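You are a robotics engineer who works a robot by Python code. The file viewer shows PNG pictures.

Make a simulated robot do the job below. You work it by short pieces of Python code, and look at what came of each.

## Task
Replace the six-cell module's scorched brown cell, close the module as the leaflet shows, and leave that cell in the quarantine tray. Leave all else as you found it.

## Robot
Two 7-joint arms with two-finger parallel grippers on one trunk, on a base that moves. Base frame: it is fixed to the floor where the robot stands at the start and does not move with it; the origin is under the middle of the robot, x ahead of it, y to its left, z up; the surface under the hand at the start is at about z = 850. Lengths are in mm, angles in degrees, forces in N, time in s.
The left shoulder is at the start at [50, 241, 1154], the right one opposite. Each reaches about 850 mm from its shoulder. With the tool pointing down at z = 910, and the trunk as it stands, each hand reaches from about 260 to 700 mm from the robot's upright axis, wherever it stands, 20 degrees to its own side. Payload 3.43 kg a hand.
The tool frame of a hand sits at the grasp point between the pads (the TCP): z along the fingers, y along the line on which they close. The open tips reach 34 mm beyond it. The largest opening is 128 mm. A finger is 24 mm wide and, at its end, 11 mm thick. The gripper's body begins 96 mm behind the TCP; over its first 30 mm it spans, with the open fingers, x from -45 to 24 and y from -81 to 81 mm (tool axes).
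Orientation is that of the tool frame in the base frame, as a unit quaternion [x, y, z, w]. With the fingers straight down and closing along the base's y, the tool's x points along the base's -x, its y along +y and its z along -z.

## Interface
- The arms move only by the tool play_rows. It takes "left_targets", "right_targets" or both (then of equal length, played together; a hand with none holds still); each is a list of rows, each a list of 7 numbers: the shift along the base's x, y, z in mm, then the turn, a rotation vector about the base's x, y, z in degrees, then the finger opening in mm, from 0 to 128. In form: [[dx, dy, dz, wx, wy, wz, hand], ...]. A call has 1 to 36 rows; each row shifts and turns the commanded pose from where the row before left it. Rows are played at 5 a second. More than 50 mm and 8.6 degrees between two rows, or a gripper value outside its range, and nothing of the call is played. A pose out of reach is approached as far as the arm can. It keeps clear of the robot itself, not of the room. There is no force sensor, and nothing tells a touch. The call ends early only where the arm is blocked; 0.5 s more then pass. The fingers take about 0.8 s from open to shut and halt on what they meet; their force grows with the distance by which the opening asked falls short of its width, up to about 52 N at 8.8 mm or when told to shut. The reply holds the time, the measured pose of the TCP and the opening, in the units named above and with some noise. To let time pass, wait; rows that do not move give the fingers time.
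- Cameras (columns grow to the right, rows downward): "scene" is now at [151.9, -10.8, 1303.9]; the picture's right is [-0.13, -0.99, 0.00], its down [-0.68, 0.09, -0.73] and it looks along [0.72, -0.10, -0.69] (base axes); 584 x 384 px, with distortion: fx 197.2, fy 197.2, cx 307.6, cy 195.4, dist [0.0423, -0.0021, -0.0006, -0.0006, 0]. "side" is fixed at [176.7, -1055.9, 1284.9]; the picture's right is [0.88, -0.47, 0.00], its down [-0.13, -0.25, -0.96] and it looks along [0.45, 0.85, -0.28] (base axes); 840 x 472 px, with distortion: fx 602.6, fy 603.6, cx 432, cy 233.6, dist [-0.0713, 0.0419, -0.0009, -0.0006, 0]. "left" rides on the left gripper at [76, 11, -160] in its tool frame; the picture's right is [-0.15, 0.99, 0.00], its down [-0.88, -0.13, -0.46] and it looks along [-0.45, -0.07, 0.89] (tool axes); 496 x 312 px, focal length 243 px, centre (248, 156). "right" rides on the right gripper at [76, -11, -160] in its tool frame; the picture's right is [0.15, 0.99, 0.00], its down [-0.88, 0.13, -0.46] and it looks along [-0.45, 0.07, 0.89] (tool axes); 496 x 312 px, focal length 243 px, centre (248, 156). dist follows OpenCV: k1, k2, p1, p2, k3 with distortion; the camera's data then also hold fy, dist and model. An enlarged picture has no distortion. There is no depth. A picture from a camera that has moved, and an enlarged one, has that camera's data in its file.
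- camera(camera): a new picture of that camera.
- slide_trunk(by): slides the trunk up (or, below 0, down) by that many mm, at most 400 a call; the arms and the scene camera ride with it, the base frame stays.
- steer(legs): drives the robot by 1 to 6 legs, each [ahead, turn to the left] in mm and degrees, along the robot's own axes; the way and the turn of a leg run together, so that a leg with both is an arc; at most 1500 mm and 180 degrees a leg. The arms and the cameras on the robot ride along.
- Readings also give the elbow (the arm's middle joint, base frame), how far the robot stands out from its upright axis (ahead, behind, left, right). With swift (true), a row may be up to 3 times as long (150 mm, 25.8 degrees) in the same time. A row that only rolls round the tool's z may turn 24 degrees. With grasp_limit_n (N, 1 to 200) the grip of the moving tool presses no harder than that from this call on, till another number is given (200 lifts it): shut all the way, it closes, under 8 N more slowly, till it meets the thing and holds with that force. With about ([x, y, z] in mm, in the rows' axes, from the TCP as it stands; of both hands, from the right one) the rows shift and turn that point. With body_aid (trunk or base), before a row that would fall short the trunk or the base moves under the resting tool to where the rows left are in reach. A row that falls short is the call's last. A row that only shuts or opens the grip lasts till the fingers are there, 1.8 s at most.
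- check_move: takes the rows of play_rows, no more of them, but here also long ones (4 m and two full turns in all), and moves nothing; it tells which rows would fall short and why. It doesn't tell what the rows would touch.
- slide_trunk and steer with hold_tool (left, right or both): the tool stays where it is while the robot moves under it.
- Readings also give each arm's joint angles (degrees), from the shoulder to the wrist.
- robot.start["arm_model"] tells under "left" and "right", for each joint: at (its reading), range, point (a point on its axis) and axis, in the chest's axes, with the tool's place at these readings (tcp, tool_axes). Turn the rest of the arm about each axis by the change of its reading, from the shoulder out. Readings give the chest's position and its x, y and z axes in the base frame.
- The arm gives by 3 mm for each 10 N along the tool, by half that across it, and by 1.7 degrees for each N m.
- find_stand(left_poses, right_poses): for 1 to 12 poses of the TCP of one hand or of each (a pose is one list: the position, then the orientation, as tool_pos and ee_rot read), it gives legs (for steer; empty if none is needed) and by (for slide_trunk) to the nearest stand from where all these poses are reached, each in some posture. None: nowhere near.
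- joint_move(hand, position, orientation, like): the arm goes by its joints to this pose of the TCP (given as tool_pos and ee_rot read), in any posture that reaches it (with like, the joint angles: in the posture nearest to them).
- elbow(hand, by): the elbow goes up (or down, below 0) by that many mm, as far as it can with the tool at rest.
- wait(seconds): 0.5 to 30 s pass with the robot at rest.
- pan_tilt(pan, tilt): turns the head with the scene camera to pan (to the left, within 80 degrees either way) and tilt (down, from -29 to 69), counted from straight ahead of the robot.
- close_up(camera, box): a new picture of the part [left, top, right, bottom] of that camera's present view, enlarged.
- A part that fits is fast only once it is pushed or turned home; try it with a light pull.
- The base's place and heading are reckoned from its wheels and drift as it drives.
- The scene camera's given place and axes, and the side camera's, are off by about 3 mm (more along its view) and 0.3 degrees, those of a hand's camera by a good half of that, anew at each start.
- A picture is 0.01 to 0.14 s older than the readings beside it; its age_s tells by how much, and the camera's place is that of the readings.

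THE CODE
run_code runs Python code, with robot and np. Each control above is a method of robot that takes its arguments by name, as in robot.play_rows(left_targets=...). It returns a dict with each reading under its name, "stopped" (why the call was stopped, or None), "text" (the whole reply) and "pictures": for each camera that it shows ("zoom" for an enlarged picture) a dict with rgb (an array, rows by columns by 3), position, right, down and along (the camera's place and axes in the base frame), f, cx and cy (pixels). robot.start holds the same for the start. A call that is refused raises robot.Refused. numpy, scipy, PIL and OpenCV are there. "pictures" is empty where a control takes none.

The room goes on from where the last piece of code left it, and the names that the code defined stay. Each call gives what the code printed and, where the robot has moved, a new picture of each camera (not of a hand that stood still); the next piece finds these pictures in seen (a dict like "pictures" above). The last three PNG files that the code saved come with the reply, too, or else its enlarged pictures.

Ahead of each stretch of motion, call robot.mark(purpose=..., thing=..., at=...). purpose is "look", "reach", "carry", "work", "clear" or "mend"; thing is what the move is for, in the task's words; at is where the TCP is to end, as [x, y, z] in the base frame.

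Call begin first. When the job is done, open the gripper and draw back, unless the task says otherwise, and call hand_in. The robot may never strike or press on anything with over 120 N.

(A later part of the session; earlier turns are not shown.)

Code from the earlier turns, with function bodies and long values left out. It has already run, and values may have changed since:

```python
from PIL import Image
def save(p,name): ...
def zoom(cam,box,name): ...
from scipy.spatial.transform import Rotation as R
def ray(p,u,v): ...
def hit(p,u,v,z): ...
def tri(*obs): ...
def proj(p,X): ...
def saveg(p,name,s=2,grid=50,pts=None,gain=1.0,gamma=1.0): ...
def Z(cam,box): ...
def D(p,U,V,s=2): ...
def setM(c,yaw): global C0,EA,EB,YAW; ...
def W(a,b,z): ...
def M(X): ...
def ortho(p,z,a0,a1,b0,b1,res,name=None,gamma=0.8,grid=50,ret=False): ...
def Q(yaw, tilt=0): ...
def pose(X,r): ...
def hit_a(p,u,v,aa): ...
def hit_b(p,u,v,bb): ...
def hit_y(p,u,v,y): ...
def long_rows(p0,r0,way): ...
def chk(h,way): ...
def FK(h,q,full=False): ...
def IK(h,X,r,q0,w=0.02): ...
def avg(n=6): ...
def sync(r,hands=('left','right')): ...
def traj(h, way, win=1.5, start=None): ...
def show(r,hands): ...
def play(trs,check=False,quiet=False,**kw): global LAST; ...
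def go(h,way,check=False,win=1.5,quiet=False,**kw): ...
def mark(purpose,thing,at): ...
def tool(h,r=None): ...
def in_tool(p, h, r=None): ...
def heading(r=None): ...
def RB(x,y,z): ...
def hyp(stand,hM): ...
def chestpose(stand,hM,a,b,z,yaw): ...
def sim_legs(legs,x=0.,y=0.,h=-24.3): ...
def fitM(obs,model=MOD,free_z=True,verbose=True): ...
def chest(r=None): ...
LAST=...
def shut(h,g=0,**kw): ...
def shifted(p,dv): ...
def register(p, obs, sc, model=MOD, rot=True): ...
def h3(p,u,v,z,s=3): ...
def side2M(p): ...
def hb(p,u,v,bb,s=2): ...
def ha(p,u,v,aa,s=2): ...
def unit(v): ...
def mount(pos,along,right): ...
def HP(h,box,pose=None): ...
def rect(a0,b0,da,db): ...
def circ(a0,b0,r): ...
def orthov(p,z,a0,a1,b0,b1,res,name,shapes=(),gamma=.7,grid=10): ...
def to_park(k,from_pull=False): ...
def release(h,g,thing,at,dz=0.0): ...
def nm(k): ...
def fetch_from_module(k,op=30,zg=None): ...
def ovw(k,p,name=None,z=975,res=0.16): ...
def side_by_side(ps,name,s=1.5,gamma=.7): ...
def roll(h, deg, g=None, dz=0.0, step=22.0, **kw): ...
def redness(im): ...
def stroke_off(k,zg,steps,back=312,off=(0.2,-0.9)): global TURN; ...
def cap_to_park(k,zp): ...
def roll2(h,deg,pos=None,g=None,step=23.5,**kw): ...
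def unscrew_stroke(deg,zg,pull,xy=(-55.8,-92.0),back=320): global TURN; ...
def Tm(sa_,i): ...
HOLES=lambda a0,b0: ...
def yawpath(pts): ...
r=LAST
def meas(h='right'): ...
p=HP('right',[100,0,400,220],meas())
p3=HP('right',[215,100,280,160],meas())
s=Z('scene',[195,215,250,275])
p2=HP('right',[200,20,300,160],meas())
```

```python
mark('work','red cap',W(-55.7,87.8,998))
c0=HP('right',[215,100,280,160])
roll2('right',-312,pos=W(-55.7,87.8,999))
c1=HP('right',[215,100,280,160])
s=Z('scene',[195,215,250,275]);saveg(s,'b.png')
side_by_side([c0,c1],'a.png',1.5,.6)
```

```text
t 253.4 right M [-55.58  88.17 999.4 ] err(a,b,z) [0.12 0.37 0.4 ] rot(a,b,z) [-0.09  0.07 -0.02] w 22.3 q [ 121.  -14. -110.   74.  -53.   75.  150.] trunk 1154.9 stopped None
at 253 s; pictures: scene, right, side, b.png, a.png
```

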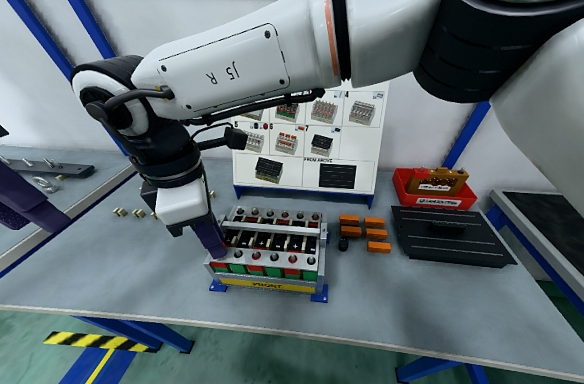

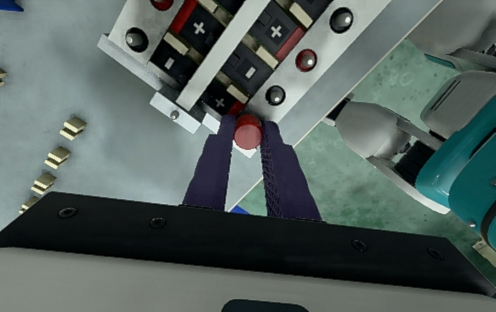

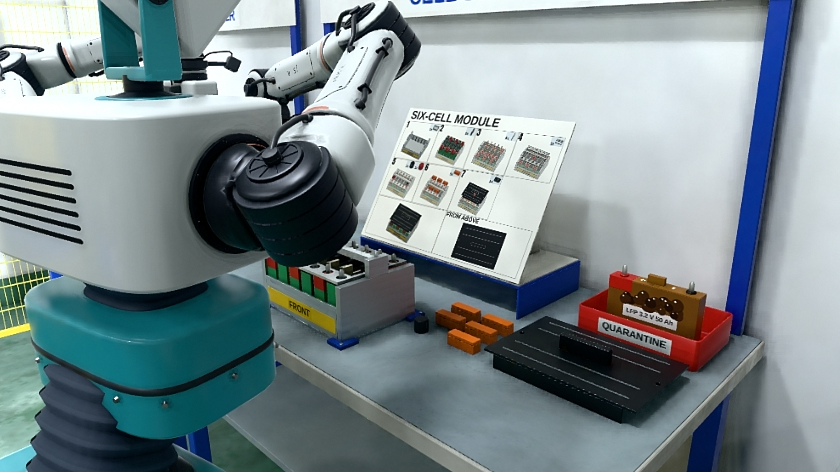

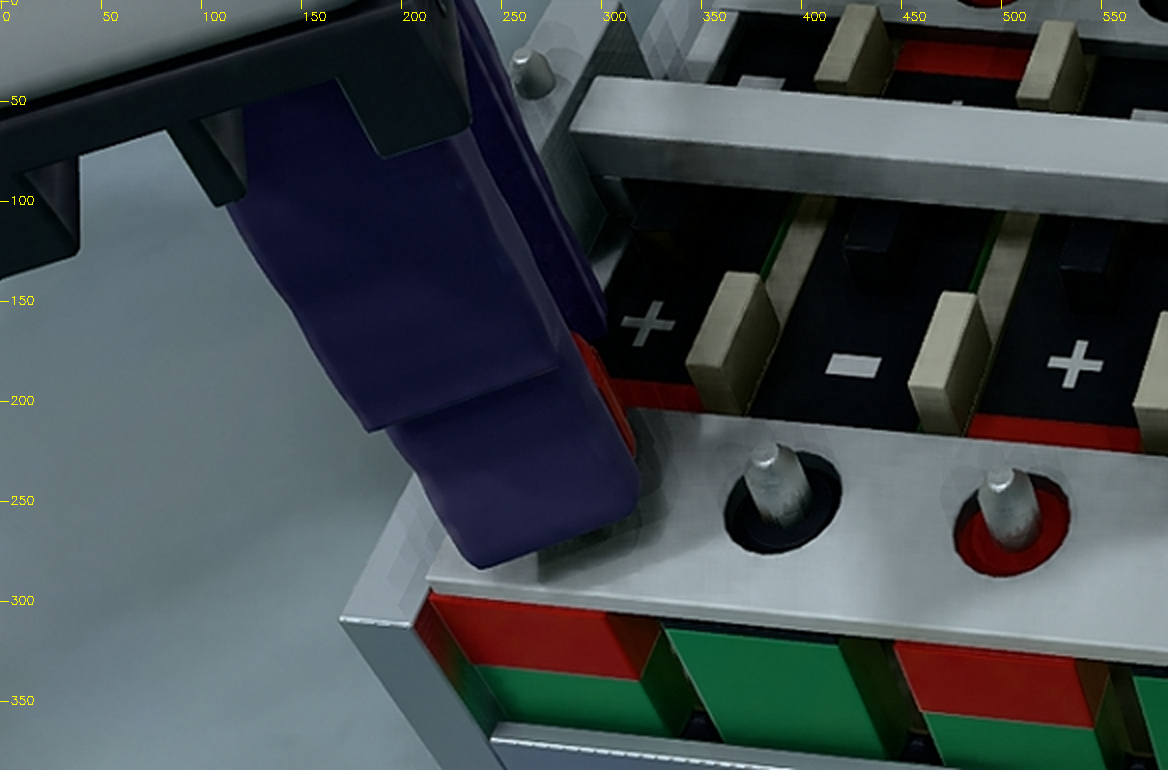

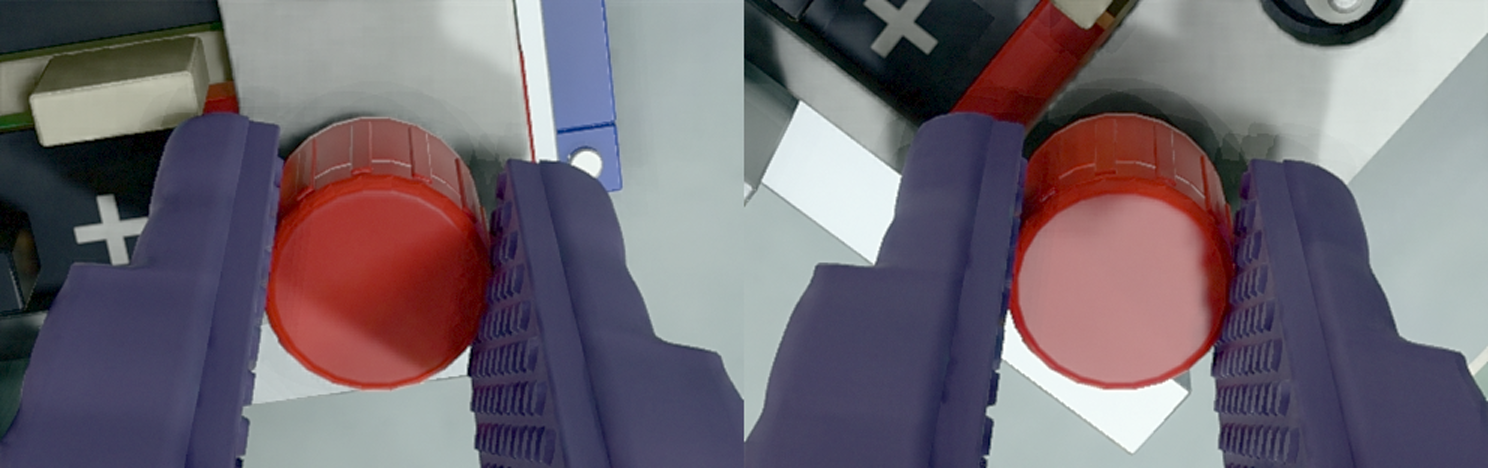

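```python
def windback(deg,pos):
    go('right',[(pos,None,33,10,1)],win=0,quiet=True)
    roll2('right',deg)
windback(312,W(-55.7,87.8,998.5))
s=Z('scene',[200,228,245,275]);SR1=s
def capview(s,name,z=957,b0=35,b1=105,ref=(-58.2,84.3),sg=1):
    im1=orthov(s,z,-75,-40,b0,b1,0.07,None,[circ(*ref,11.7)],gamma=.6)
    im2=orthov(s,966.5,-75,-40,b0,b1,0.07,None,[circ(ref[0],ref[1]-sg*35.6,2)],gamma=.6)
    Image.fromarray(np.vstack([im1,im2])).save(name)
capview(s,'a.png',956.2)
c0=HP('right',[215,100,280,160]);saveg(c0,'b.png',gamma=.6)
```

```text
t 258.0 right M [-55.74  85.5  997.7 ] err(a,b,z) [-0.04 -2.3  -0.8 ] rot(a,b,z) [0.05 0.16 0.  ] w 33.7 q [ 100.  -11.  -86.   75.  -82.   95. -153.] trunk 1155.0 stopped None
at 258 s; pictures: scene, right, side, a.png, b.png
```

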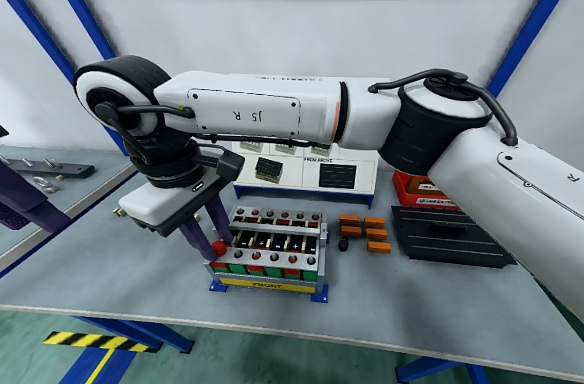

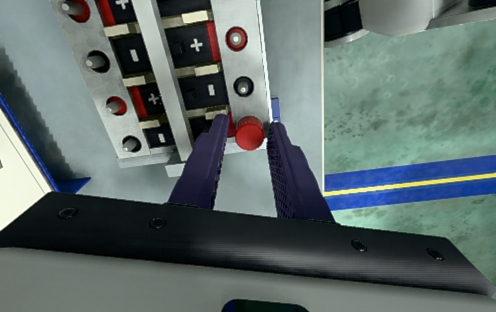

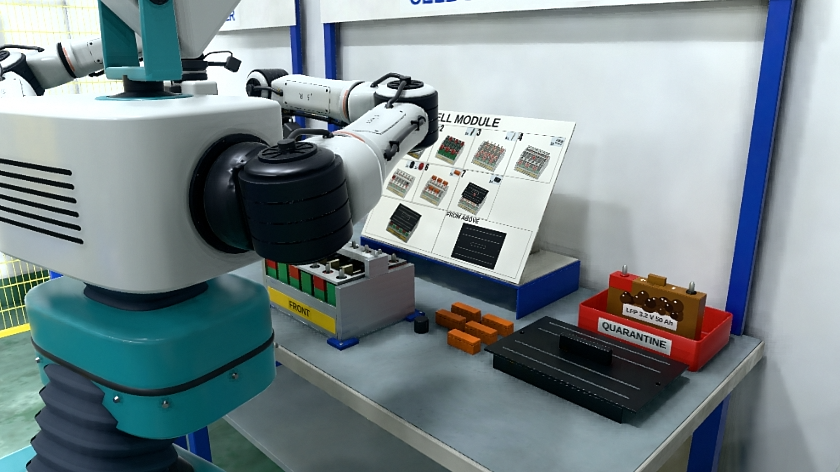

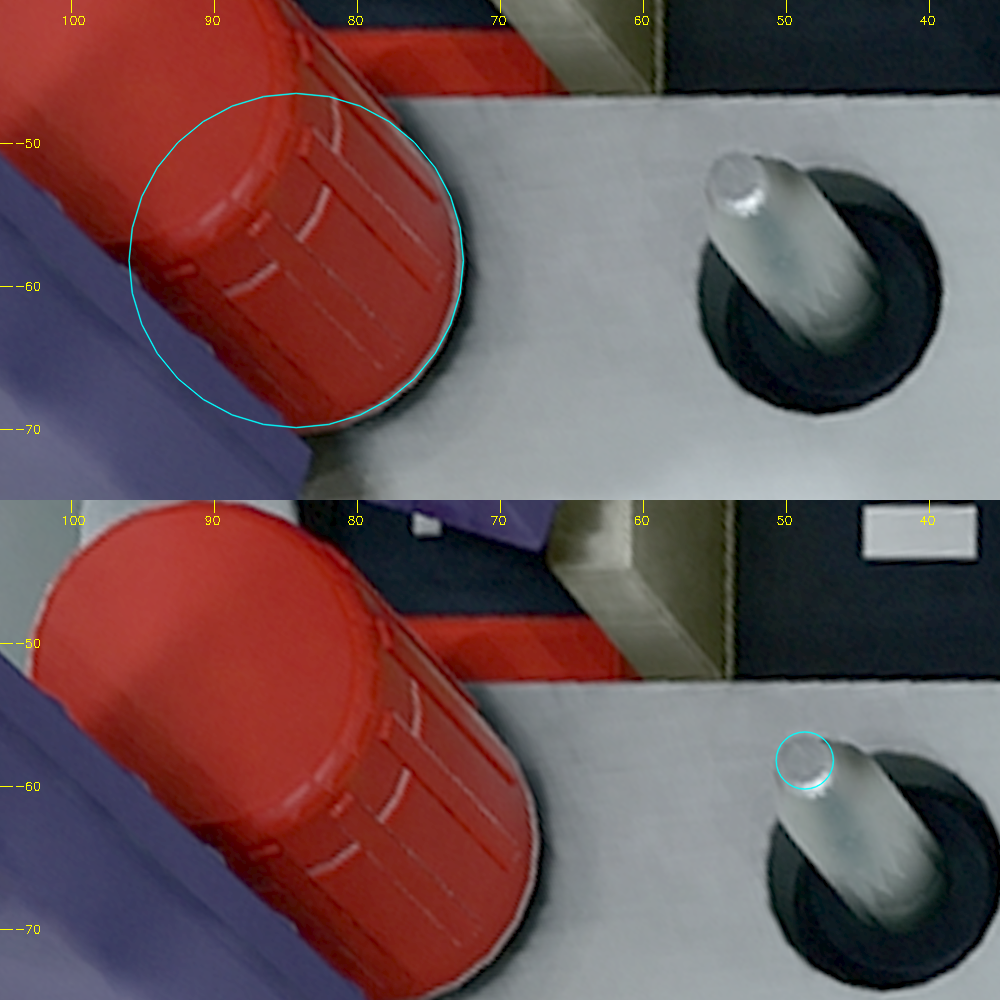

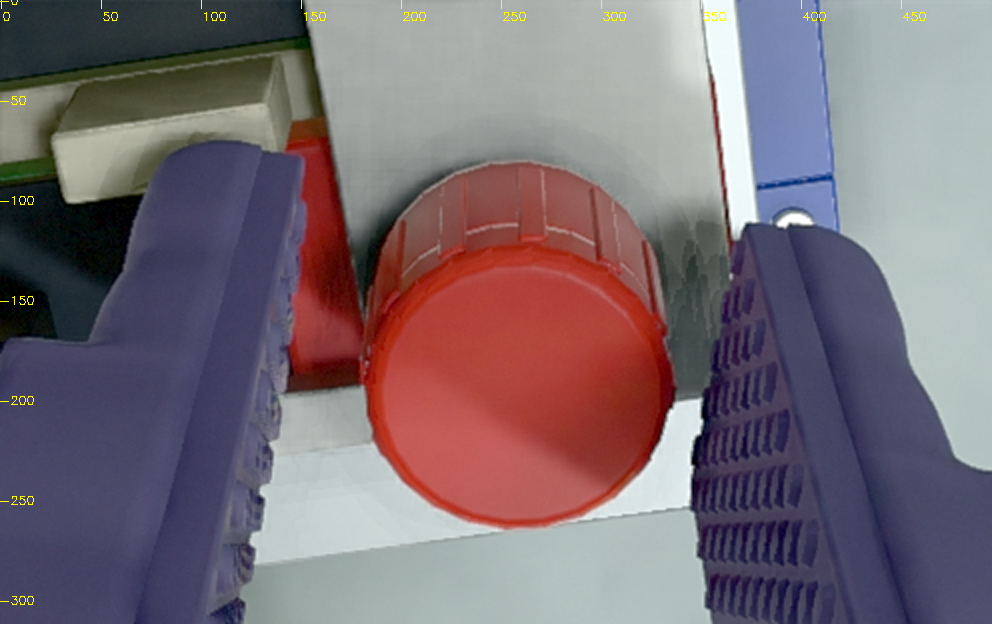

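```python
def stroke(deg,pg,dz=-1.2):
    go('right',[(pg,None,0,10,1)],win=0,quiet=True)
    a=HP('right',[215,100,280,160])
    roll2('right',-deg,pos=pg+[0,0,dz])
    b=HP('right',[215,100,280,160])
    return a,b
PG=W(-56.0,87.9,998.7)
a1,b1=stroke(312,PG)
windback(312,PG)
sA=Z('scene',[200,228,245,275])
a2,b2=stroke(312,PG)
capview(sA,'a.png',955.1)
side_by_side([a1,b1],'b.png',1.5,.6);side_by_side([a2,b2],'c.png',1.5,.6)
```

```text
t 262.1 right M [-53.95  87.69 997.6 ] err(a,b,z) [ 2.05 -0.21  0.1 ] rot(a,b,z) [0.16 0.02 0.09] w 22.5 q [ 120.  -13. -109.   75.  -54.   75.  151.] trunk 1155.0 stopped None
t 266.1 right M [-55.78  87.5  998.5 ] err(a,b,z) [ 0.22 -0.4  -0.2 ] rot(a,b,z) [0.09 0.31 0.16] w 32.6 q [  99.  -11.  -85.   74.  -82.   95. -154.] trunk 1154.8 stopped None
t 270.9 right M [-55.34  87.58 998.2 ] err(a,b,z) [ 0.66 -0.32  0.7 ] rot(a,b,z) [ 0.02 -0.16 -0.02] w 22.6 q [ 120.  -14. -109.   74.  -54.   76.  151.] trunk 1155.1 stopped None
at 271 s; pictures: scene, right, side, a.png, b.png, c.png
```

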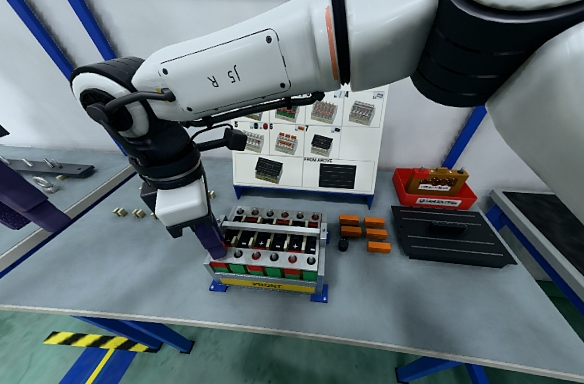

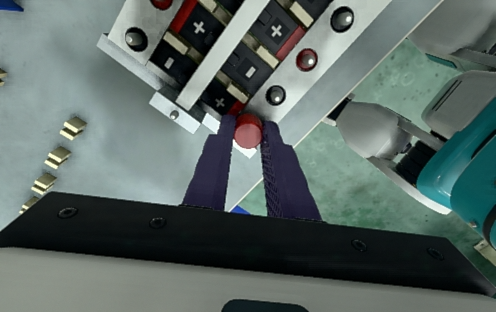

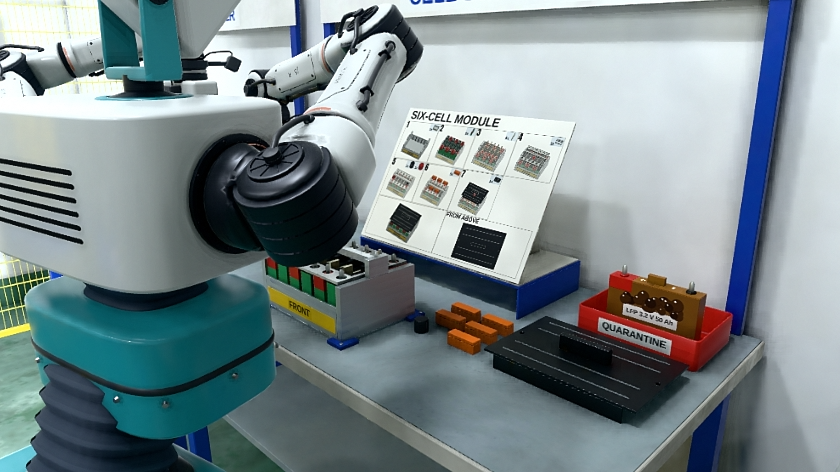

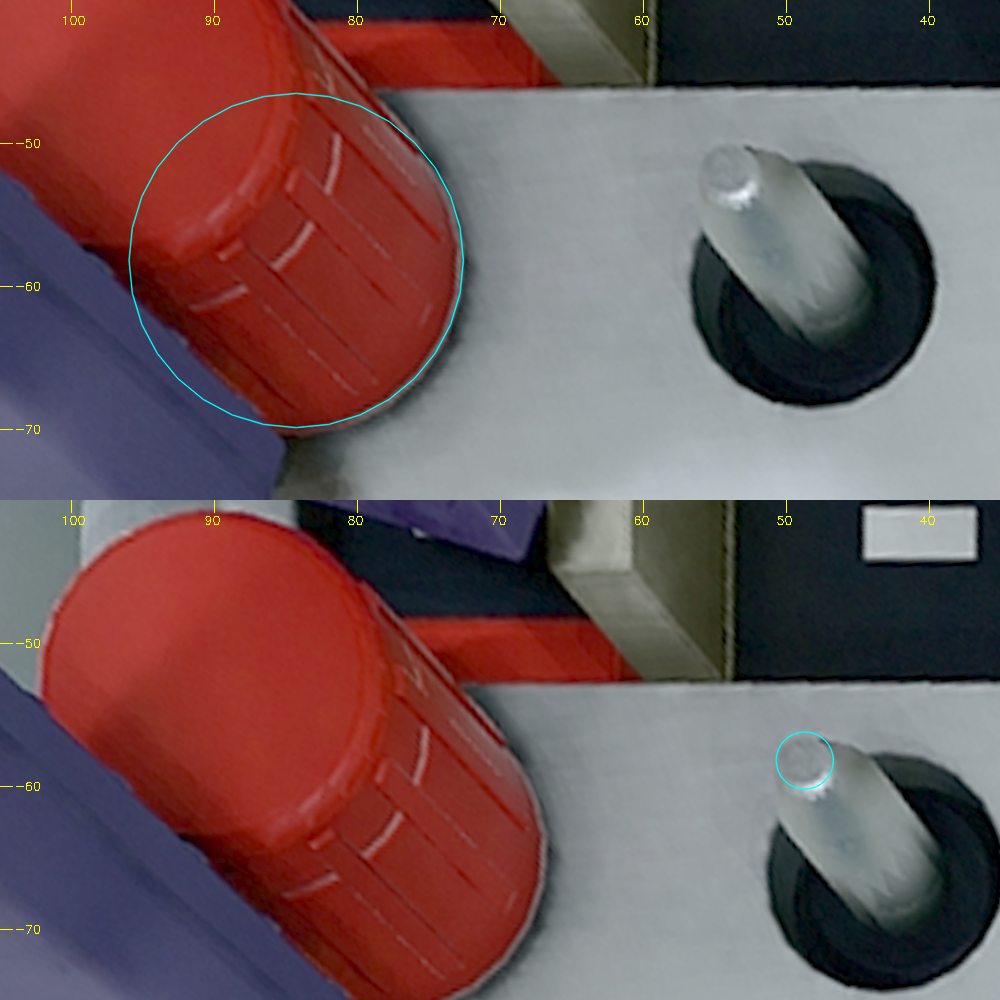

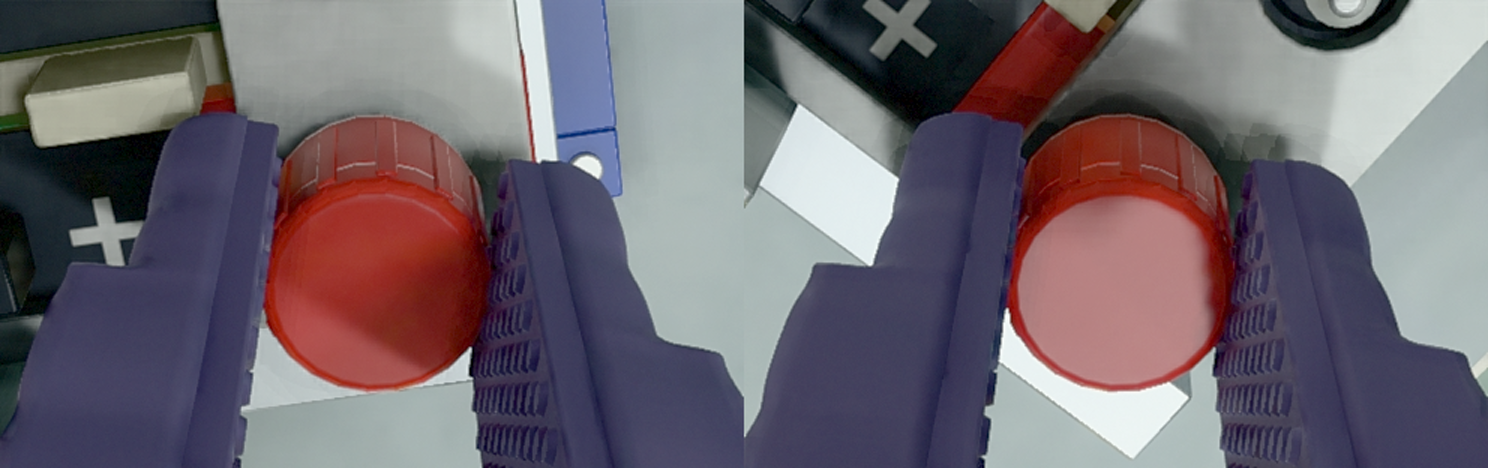

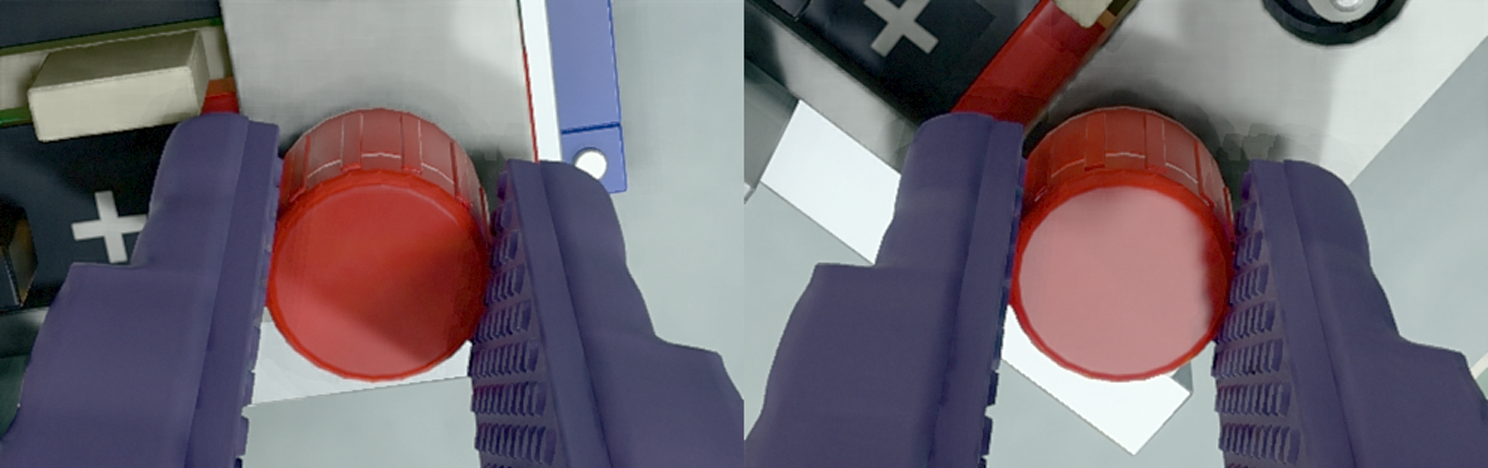

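```python
windback(300,PG)
sA=Z('scene',[200,228,245,275])
a1,b1=stroke(135,W(-56.0,87.9,998.3),dz=-0.6)
capview(sA,'a.png',954.0)
side_by_side([a1,b1],'b.png',1.5,.6)
```

```text
t 275.2 right M [-54.96  88.51 999.6 ] err(a,b,z) [1.04 0.61 0.9 ] rot(a,b,z) [-0.19  0.17  0.31] w 33.6 q [  99.  -11.  -85.   74.  -82.   95. -142.] trunk 1155.2 stopped None
t 277.9 right M [-56.13  88.43 998.7 ] err(a,b,z) [-0.13  0.53  1.  ] rot(a,b,z) [ 0.32 -0.   -0.4 ] w 22.6 q [105. -11. -92.  75. -74.  89.  -7.] trunk 1155.0 stopped None
at 278 s; pictures: scene, right, side, a.png, b.png
```

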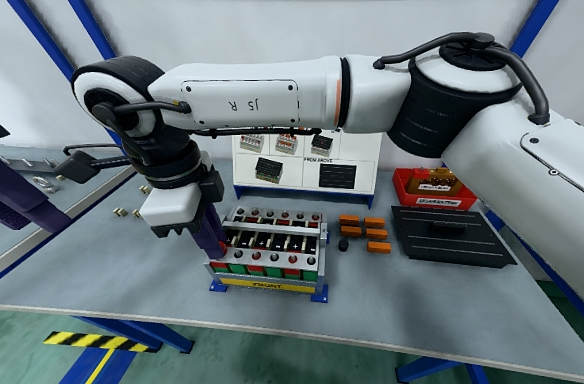

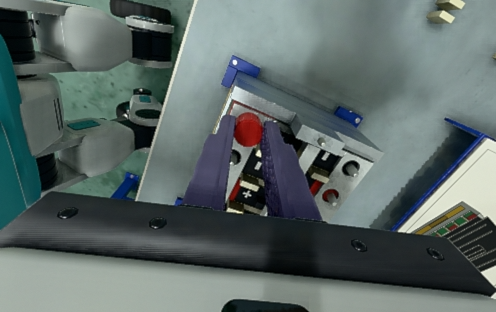

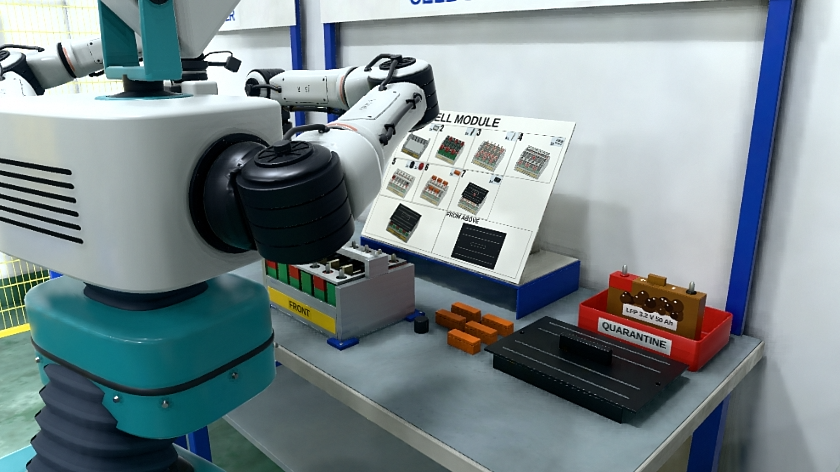

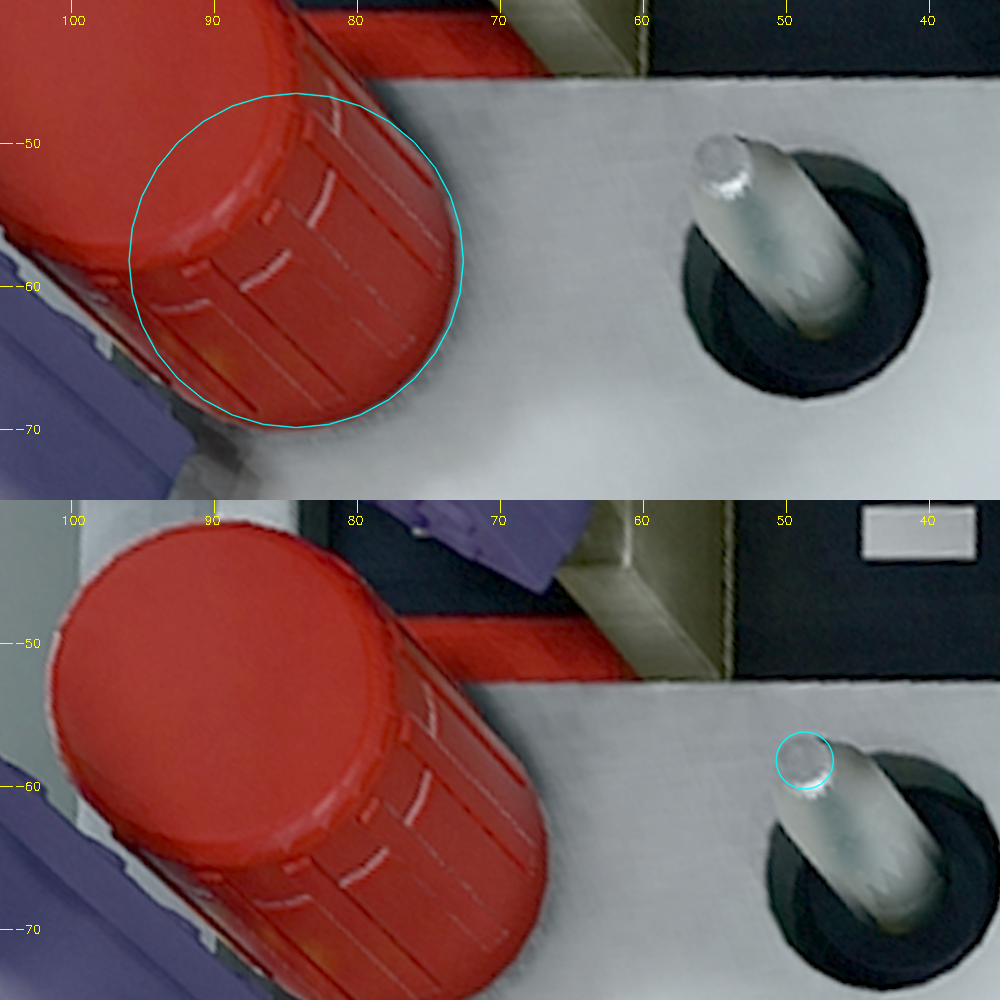

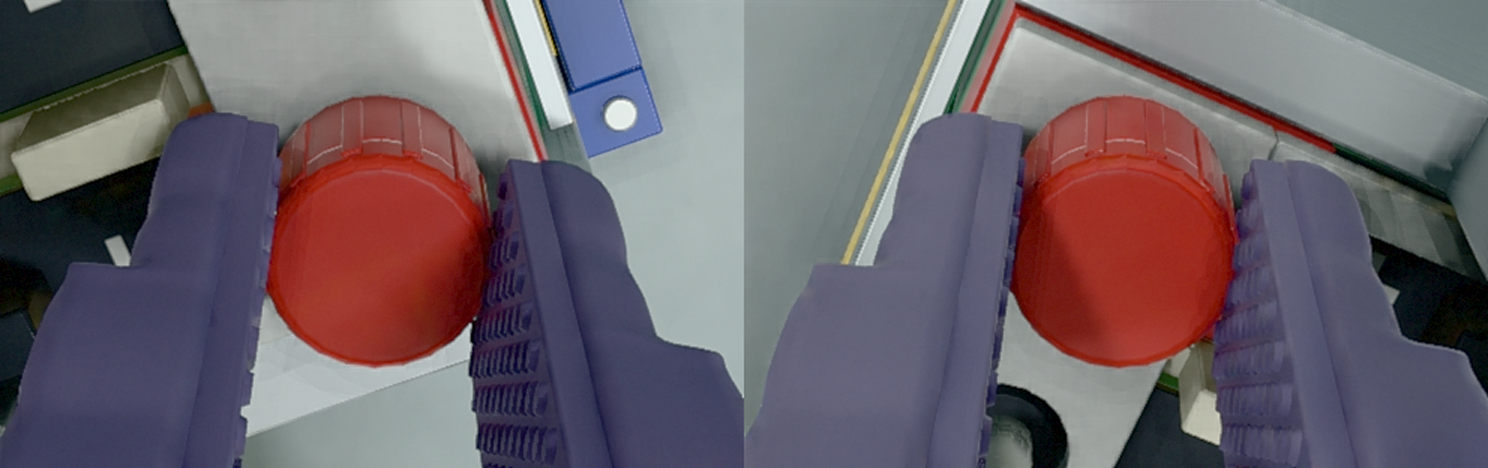

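```python
roll2('right',-22,step=7.5)
b2=HP('right',[215,100,280,160])
side_by_side([b1,b2],'b.png',1.5,.6)
```

```text
t 278.8 right M [-56.29  88.58 998.7 ] err(a,b,z) [-0.29  0.68  1.  ] rot(a,b,z) [ 0.06 -0.1   0.04] w 22.6 q [106. -11. -94.  75. -73.  88.  14.] trunk 1155.0 stopped None
at 279 s; pictures: scene, right, side, b.png
```

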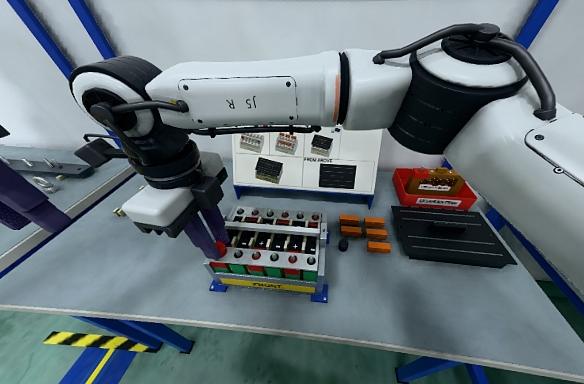

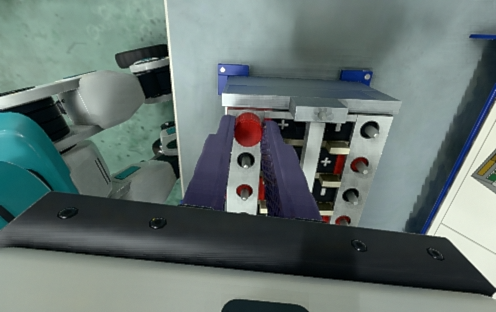

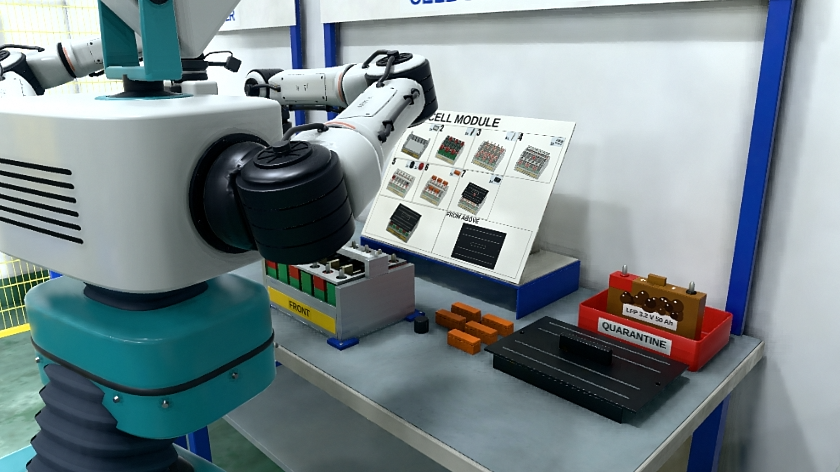

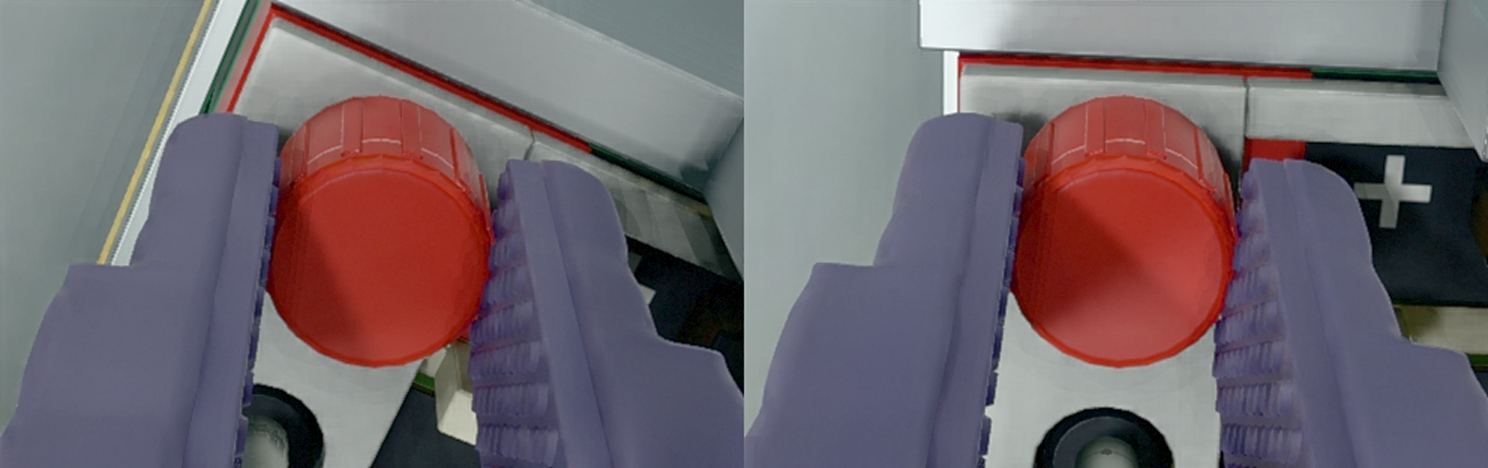

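```python
roll2('right',-40,step=10)
b3=HP('right',[215,100,280,160])
side_by_side([b2,b3],'b.png',1.5,.6)
s=Z('scene',[200,228,245,275]);capview(s,'a.png',953.5)
```

```text
t 279.9 right M [-55.32  87.99 998.4 ] err(a,b,z) [0.68 0.09 0.7 ] rot(a,b,z) [0.08 0.14 0.73] w 22.5 q [110. -11. -97.  75. -68.  85.  52.] trunk 1157.0 stopped None
at 280 s; pictures: scene, right, side, b.png, a.png
```

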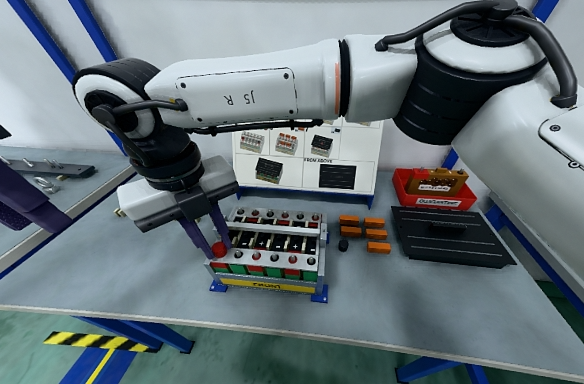

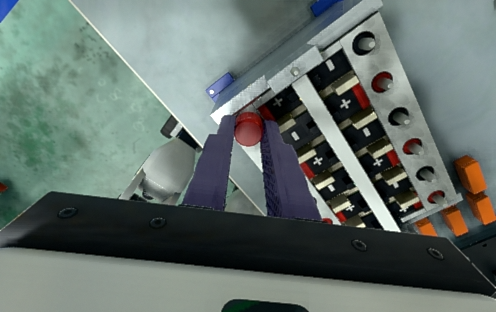

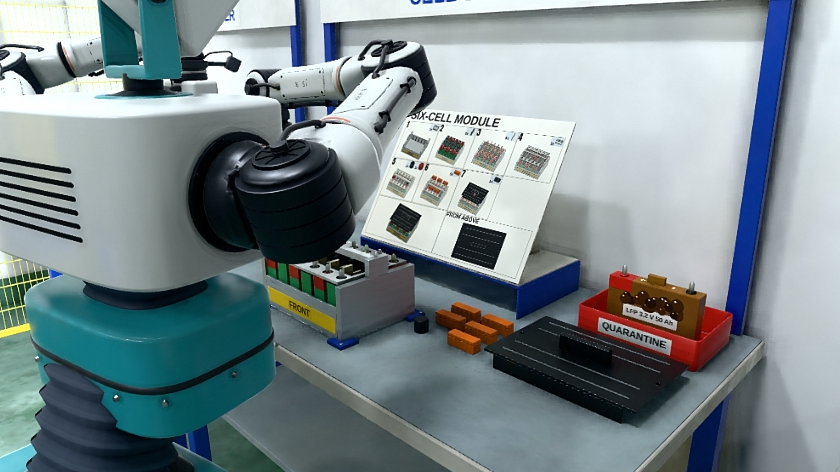

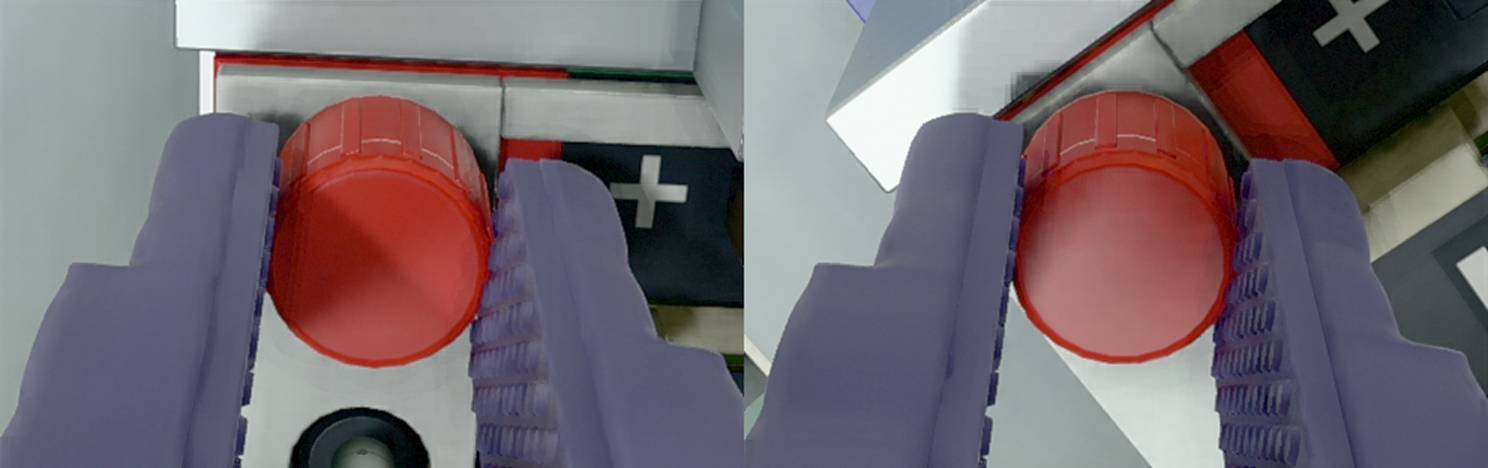

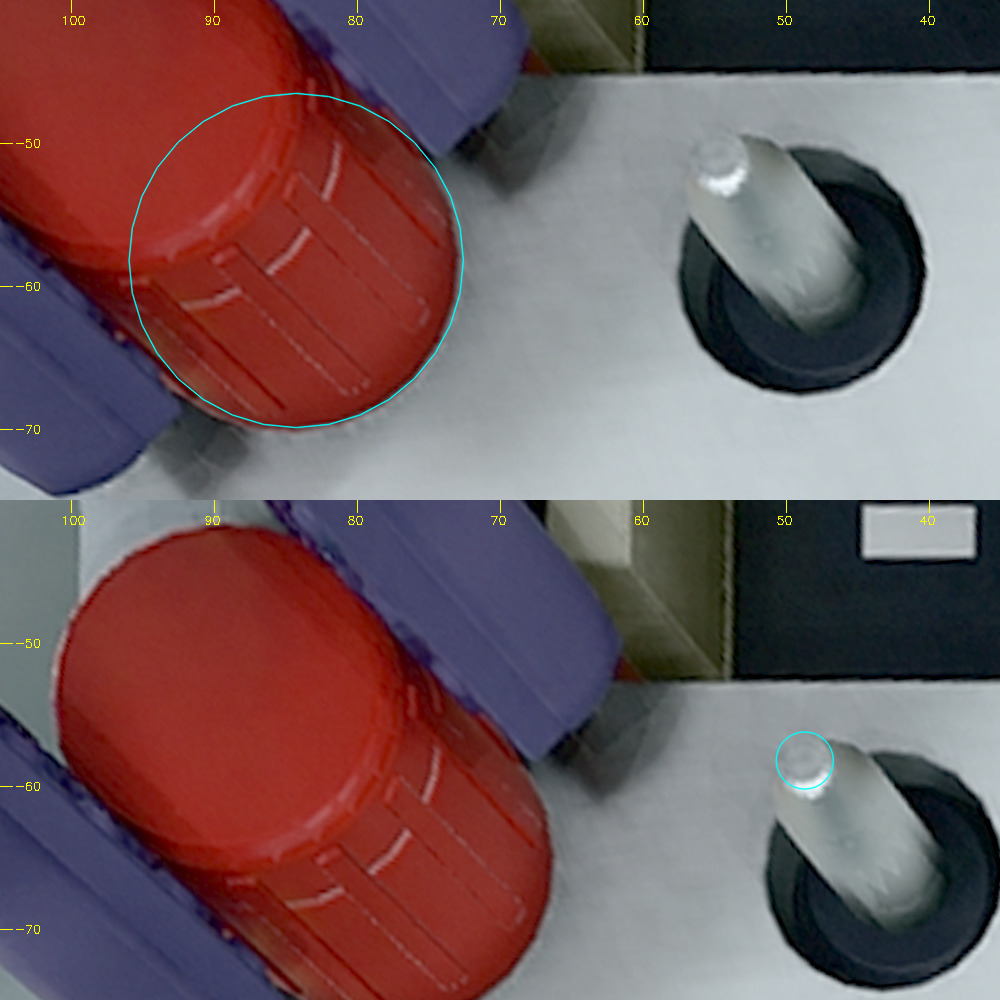

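```python
roll2('right',-12,step=6)
b4=HP('right',[215,100,280,160]);s4=Z('scene',[200,228,245,275])
go('right',[(W(-56.0,87.9,1002),None,None,2.5)])
b5=HP('right',[215,100,280,160]);s5=Z('scene',[200,228,245,275])
side_by_side([b3,b4,b5],'b.png',1.2,.6)
side_by_side([s,s4,s5],'a.png',1.2,.6)
```

```text
t 280.6 right M [-55.14  88.25 998.3 ] err(a,b,z) [0.86 0.35 0.6 ] rot(a,b,z) [0.08 0.24 0.68] w 22.7 q [110. -11. -98.  75. -67.  84.  64.] trunk 1156.9 stopped None
t 281.4 right M [-55.14  88.25 998.3 ] err(a,b,z) [ 0.86  0.35 -3.7 ] rot(a,b,z) [0.18 0.37 0.42] w 22.7 q [110. -11. -98.  75. -67.  84.  64.] trunk 1156.2 stopped None
at 281 s; pictures: scene, right, side, b.png
```

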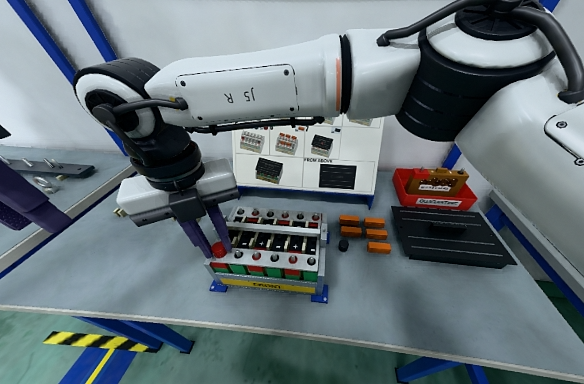

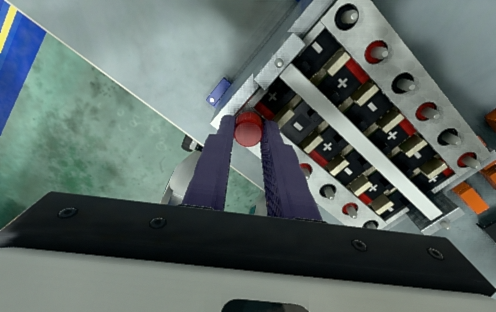

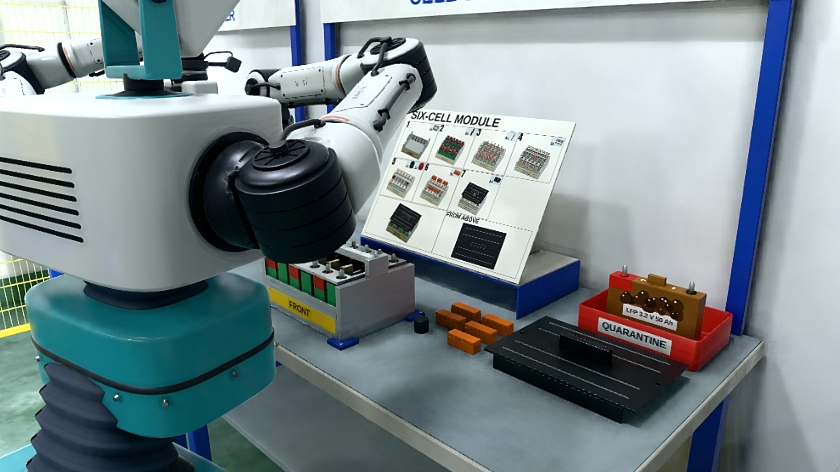

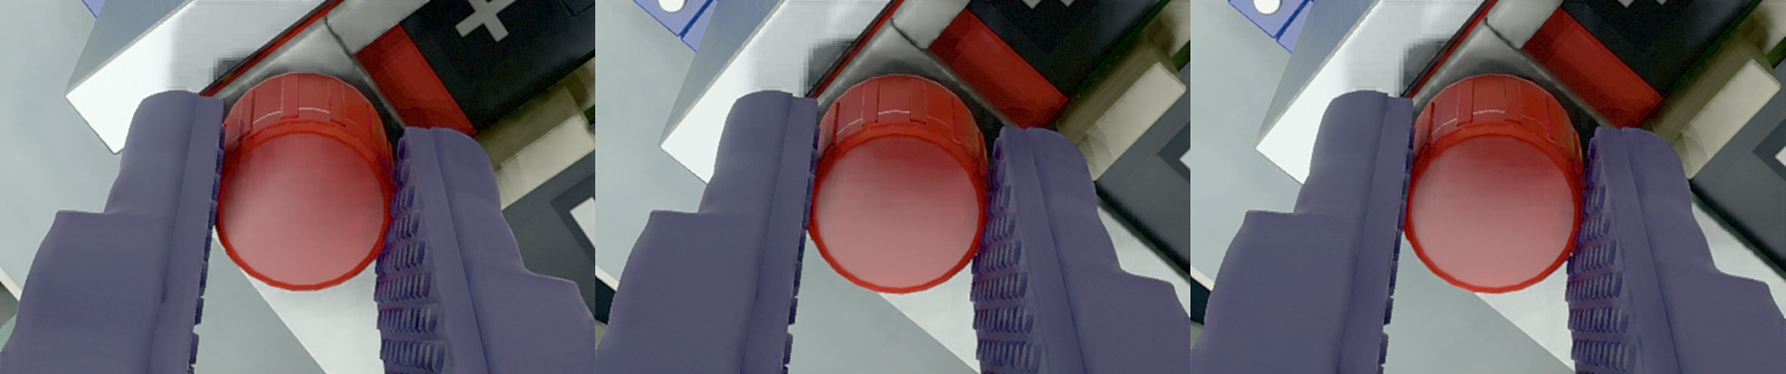

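```python
release('right',34,'red cap',W(-56,88,1030),dz=-2)
a,b=44.6,-165.8
mark('reach','black cap',W(a,b,895.5))
go('right',yawpath([((-56,87.9,1016),-148,None,12),((-45,60,1038),-138,None,28),((35,-135,1038),-95,None,42),((a,b,1010),-90,None,30),((a,b,925),-90,None,30)]))
p=HP('right',[100,0,400,220])
orthov(p,873,15,115,-225,-130,0.12,'a.png',[circ(a,b,11.5)])
s=Z('scene',[195,190,335,305]);saveg(s,'b.png')
```

```text
t 286.0 right M [  45.42 -167.19  925.8 ] err(a,b,z) [ 0.82 -1.39  0.8 ] rot(a,b,z) [ 0.14 -0.18  0.07] w 33.6 q [ 98.  37. -99. 109. -85.  84.  -6.] trunk 1156.6 stopped None
at 286 s; pictures: scene, right, side, a.png, b.png
```

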